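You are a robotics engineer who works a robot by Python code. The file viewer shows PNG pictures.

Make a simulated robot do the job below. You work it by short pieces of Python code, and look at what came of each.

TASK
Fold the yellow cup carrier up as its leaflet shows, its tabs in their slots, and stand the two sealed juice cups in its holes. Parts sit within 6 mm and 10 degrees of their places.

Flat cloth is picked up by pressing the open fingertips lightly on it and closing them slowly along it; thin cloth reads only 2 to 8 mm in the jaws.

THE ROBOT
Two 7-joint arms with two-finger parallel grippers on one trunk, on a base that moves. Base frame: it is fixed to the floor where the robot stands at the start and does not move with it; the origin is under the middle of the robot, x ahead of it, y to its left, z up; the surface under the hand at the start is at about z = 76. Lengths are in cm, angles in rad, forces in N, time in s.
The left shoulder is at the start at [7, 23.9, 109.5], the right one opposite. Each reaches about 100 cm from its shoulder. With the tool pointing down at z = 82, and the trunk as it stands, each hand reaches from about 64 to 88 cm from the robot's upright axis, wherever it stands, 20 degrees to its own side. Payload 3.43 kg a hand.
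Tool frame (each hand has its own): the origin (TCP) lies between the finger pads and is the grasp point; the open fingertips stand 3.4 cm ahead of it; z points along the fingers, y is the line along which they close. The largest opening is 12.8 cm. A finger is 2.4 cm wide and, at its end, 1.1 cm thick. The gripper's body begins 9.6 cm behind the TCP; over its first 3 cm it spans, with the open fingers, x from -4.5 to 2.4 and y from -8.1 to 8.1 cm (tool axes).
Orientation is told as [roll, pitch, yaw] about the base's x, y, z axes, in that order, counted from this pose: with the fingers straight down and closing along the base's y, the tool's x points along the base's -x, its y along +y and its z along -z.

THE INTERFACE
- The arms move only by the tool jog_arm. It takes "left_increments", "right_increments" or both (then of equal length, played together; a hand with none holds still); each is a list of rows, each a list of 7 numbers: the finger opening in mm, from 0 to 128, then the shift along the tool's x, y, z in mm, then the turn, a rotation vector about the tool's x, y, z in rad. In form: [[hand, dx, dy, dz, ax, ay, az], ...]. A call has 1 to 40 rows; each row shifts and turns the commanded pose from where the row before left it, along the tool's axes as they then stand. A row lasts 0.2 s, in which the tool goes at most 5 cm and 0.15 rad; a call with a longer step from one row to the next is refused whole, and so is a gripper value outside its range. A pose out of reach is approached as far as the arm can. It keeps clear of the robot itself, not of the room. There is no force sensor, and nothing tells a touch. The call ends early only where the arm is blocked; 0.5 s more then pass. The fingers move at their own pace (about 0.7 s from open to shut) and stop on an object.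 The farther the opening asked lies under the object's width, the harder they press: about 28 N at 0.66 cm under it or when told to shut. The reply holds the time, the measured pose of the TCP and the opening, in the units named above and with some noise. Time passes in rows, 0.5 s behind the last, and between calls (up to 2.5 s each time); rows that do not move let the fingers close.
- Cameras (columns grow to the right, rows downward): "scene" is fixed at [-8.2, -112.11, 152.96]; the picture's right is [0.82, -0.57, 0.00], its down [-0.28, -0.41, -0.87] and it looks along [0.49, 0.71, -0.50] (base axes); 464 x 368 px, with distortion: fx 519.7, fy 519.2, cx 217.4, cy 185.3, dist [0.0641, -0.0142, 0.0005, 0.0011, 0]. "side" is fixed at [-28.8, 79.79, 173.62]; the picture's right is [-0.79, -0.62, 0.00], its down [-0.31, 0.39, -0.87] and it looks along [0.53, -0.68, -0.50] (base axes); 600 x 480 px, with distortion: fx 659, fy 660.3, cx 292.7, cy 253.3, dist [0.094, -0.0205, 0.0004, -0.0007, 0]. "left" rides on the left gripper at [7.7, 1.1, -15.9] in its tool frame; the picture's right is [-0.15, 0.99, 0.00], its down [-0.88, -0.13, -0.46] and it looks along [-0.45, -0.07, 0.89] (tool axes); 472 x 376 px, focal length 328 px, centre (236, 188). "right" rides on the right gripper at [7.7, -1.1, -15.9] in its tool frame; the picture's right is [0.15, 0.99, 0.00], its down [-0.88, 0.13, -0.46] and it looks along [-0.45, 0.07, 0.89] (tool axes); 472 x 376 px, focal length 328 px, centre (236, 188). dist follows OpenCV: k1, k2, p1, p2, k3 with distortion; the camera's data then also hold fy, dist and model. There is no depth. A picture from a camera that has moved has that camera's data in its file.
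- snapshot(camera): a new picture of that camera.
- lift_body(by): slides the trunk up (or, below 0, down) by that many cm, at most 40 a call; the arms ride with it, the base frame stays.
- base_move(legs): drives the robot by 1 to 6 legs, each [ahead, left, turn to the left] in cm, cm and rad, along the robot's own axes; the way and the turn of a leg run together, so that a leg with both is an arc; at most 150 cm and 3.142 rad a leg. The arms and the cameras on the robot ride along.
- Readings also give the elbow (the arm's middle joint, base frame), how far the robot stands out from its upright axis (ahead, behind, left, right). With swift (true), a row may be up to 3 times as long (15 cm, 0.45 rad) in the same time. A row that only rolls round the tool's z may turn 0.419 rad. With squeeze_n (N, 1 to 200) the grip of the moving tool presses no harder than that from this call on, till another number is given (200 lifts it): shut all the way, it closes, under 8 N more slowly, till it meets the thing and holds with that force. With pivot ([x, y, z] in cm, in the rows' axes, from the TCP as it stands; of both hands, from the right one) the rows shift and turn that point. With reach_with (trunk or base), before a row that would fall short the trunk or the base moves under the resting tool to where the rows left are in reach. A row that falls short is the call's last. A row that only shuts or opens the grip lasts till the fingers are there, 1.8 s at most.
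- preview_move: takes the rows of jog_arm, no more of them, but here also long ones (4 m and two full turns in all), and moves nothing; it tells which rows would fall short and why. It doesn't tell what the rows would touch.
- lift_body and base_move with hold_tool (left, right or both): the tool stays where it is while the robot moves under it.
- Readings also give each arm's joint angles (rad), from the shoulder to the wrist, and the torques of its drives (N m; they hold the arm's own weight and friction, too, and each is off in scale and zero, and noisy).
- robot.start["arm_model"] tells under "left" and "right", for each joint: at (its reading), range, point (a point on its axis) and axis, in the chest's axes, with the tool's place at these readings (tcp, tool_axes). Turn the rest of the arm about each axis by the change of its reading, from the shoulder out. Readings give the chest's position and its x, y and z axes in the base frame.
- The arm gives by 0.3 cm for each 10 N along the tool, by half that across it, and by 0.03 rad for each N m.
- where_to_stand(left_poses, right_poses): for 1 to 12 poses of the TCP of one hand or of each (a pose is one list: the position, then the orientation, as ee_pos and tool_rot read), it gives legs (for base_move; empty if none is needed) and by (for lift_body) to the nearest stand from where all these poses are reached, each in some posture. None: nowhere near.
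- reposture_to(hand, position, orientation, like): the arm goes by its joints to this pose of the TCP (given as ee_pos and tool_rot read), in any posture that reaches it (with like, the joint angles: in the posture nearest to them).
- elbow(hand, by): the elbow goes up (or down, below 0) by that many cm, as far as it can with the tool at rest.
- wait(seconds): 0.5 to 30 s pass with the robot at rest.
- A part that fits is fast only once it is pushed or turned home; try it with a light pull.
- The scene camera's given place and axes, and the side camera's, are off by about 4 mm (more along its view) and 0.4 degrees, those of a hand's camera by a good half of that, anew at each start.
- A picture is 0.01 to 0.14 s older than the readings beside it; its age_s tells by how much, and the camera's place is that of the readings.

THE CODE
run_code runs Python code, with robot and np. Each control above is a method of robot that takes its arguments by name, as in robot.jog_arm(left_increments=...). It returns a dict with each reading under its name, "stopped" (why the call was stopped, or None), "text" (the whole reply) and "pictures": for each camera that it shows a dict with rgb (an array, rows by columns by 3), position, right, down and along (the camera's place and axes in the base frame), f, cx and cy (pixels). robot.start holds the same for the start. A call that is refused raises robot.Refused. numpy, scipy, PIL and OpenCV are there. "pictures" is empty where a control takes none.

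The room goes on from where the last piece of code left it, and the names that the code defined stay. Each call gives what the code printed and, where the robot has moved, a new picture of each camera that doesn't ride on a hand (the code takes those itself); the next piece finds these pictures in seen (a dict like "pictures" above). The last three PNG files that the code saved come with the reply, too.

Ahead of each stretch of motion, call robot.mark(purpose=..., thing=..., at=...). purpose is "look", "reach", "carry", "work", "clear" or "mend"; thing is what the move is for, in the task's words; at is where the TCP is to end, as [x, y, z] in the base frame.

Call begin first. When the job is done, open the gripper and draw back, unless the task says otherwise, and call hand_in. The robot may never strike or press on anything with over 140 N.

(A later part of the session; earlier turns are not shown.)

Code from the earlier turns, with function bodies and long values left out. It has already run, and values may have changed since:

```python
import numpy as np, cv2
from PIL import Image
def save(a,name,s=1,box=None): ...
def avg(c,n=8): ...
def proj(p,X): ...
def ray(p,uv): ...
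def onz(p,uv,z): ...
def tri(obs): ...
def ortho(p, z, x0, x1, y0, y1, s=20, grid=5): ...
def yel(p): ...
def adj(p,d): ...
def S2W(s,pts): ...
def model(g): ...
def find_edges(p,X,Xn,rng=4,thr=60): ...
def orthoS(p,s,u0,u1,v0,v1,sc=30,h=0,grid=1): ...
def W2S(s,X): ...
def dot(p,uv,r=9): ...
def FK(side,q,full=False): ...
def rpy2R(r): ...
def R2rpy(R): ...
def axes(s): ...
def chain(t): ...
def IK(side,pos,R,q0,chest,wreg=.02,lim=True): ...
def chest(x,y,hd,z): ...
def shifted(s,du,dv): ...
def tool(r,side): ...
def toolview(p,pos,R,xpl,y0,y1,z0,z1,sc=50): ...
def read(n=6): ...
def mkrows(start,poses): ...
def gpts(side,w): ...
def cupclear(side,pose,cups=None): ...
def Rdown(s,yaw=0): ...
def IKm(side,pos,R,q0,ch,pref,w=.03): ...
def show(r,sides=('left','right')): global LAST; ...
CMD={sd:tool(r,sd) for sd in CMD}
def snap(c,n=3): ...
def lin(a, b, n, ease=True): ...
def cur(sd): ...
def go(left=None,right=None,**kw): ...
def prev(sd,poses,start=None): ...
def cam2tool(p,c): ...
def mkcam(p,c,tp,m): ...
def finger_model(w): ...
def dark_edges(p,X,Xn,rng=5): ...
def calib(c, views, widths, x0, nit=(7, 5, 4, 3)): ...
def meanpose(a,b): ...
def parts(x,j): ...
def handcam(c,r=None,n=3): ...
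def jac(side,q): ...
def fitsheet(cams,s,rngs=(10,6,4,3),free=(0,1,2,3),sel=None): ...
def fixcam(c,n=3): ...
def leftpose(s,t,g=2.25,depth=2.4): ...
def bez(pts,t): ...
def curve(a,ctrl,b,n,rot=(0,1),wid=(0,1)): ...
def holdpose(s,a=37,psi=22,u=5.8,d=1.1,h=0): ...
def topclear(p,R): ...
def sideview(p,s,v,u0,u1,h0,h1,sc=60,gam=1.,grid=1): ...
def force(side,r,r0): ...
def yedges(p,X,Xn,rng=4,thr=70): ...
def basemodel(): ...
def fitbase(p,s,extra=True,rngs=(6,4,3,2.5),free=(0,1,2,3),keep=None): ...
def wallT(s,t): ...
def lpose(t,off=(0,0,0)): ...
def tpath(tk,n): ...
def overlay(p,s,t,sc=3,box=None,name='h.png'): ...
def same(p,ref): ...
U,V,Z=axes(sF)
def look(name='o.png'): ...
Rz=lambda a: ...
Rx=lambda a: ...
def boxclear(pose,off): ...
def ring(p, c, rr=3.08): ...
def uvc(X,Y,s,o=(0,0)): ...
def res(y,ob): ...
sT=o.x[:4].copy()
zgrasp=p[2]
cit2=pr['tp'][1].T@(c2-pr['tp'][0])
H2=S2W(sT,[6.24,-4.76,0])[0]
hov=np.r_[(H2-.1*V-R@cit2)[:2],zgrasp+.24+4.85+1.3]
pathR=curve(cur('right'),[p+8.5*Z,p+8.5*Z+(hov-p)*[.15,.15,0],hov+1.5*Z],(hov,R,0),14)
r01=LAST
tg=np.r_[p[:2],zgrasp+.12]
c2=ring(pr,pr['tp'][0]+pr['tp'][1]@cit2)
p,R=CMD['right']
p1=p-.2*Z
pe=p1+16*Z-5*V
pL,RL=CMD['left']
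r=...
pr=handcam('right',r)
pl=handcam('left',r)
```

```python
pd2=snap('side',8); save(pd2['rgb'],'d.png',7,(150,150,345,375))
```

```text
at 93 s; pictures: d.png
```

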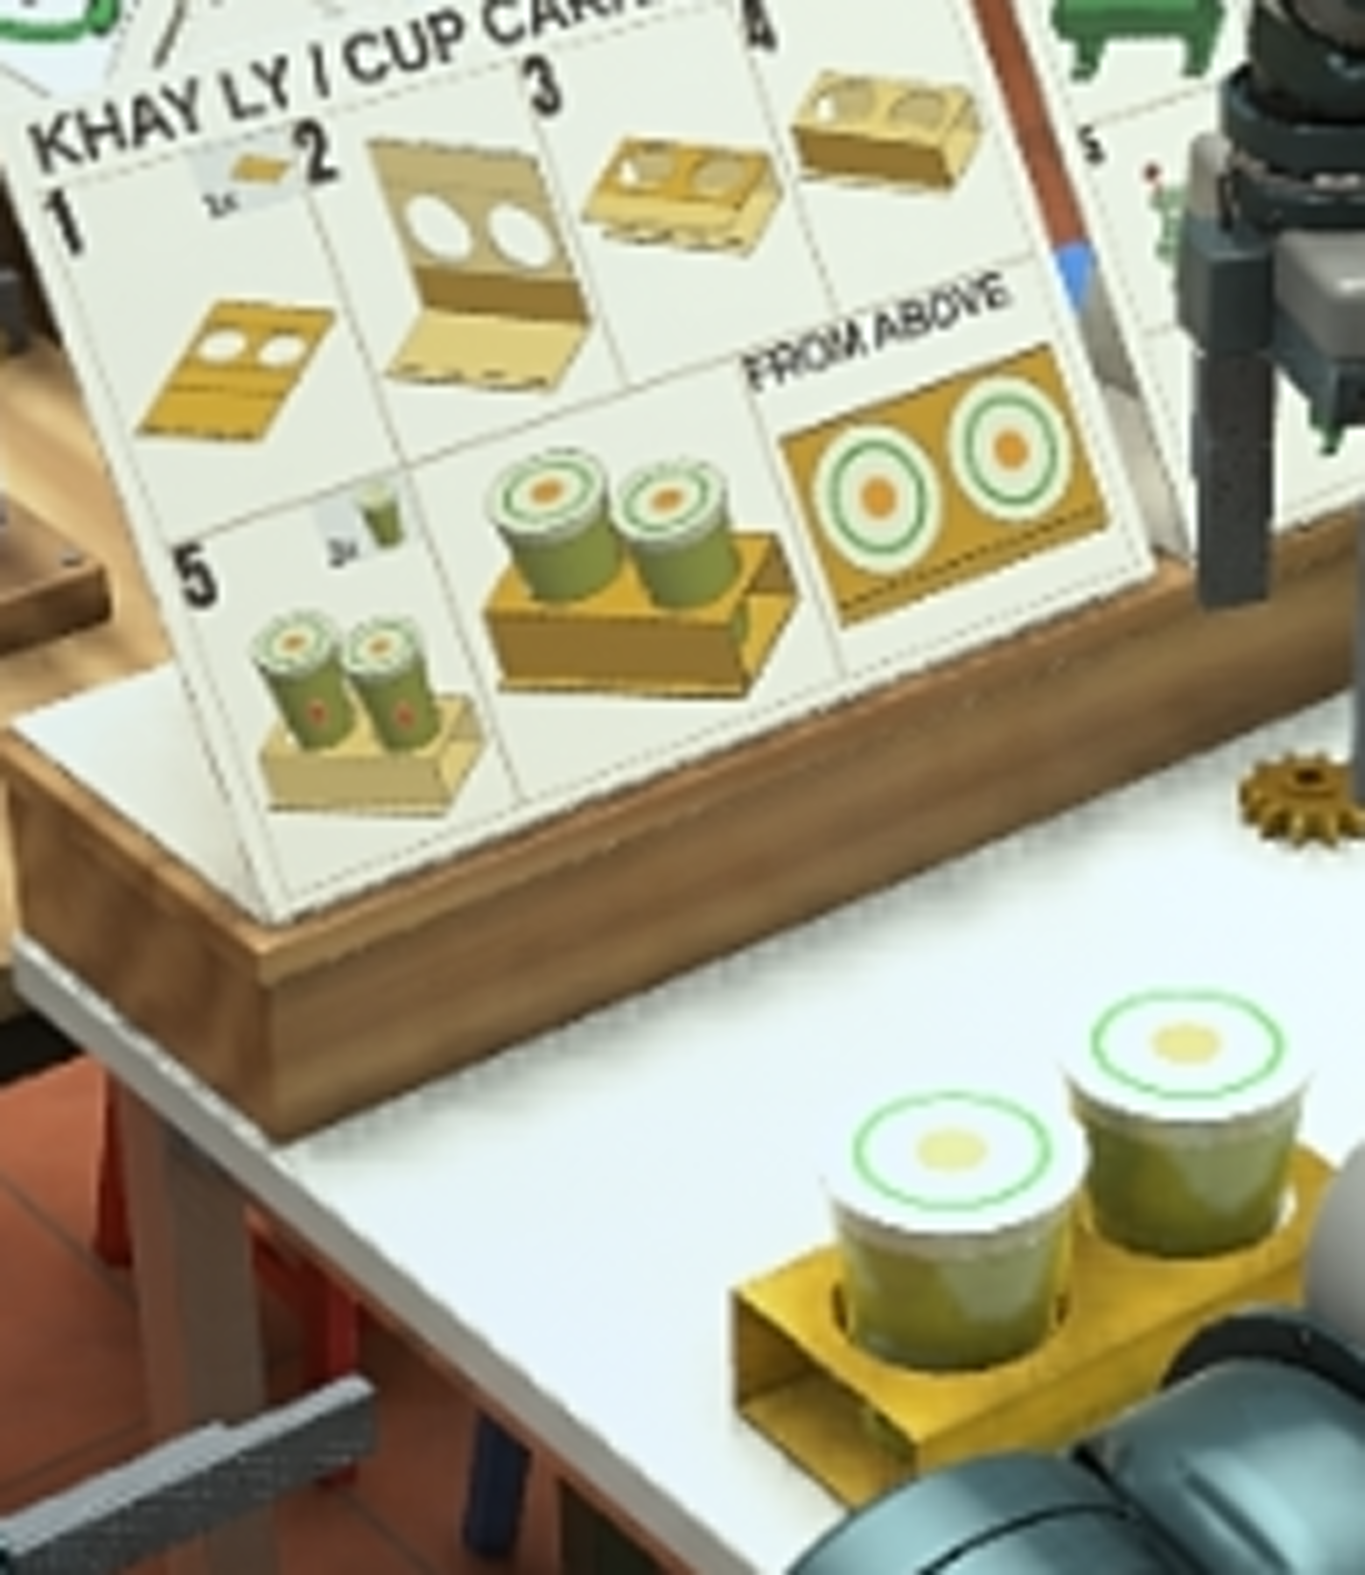

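Request:
hand_in()

```text
Handed in.
```

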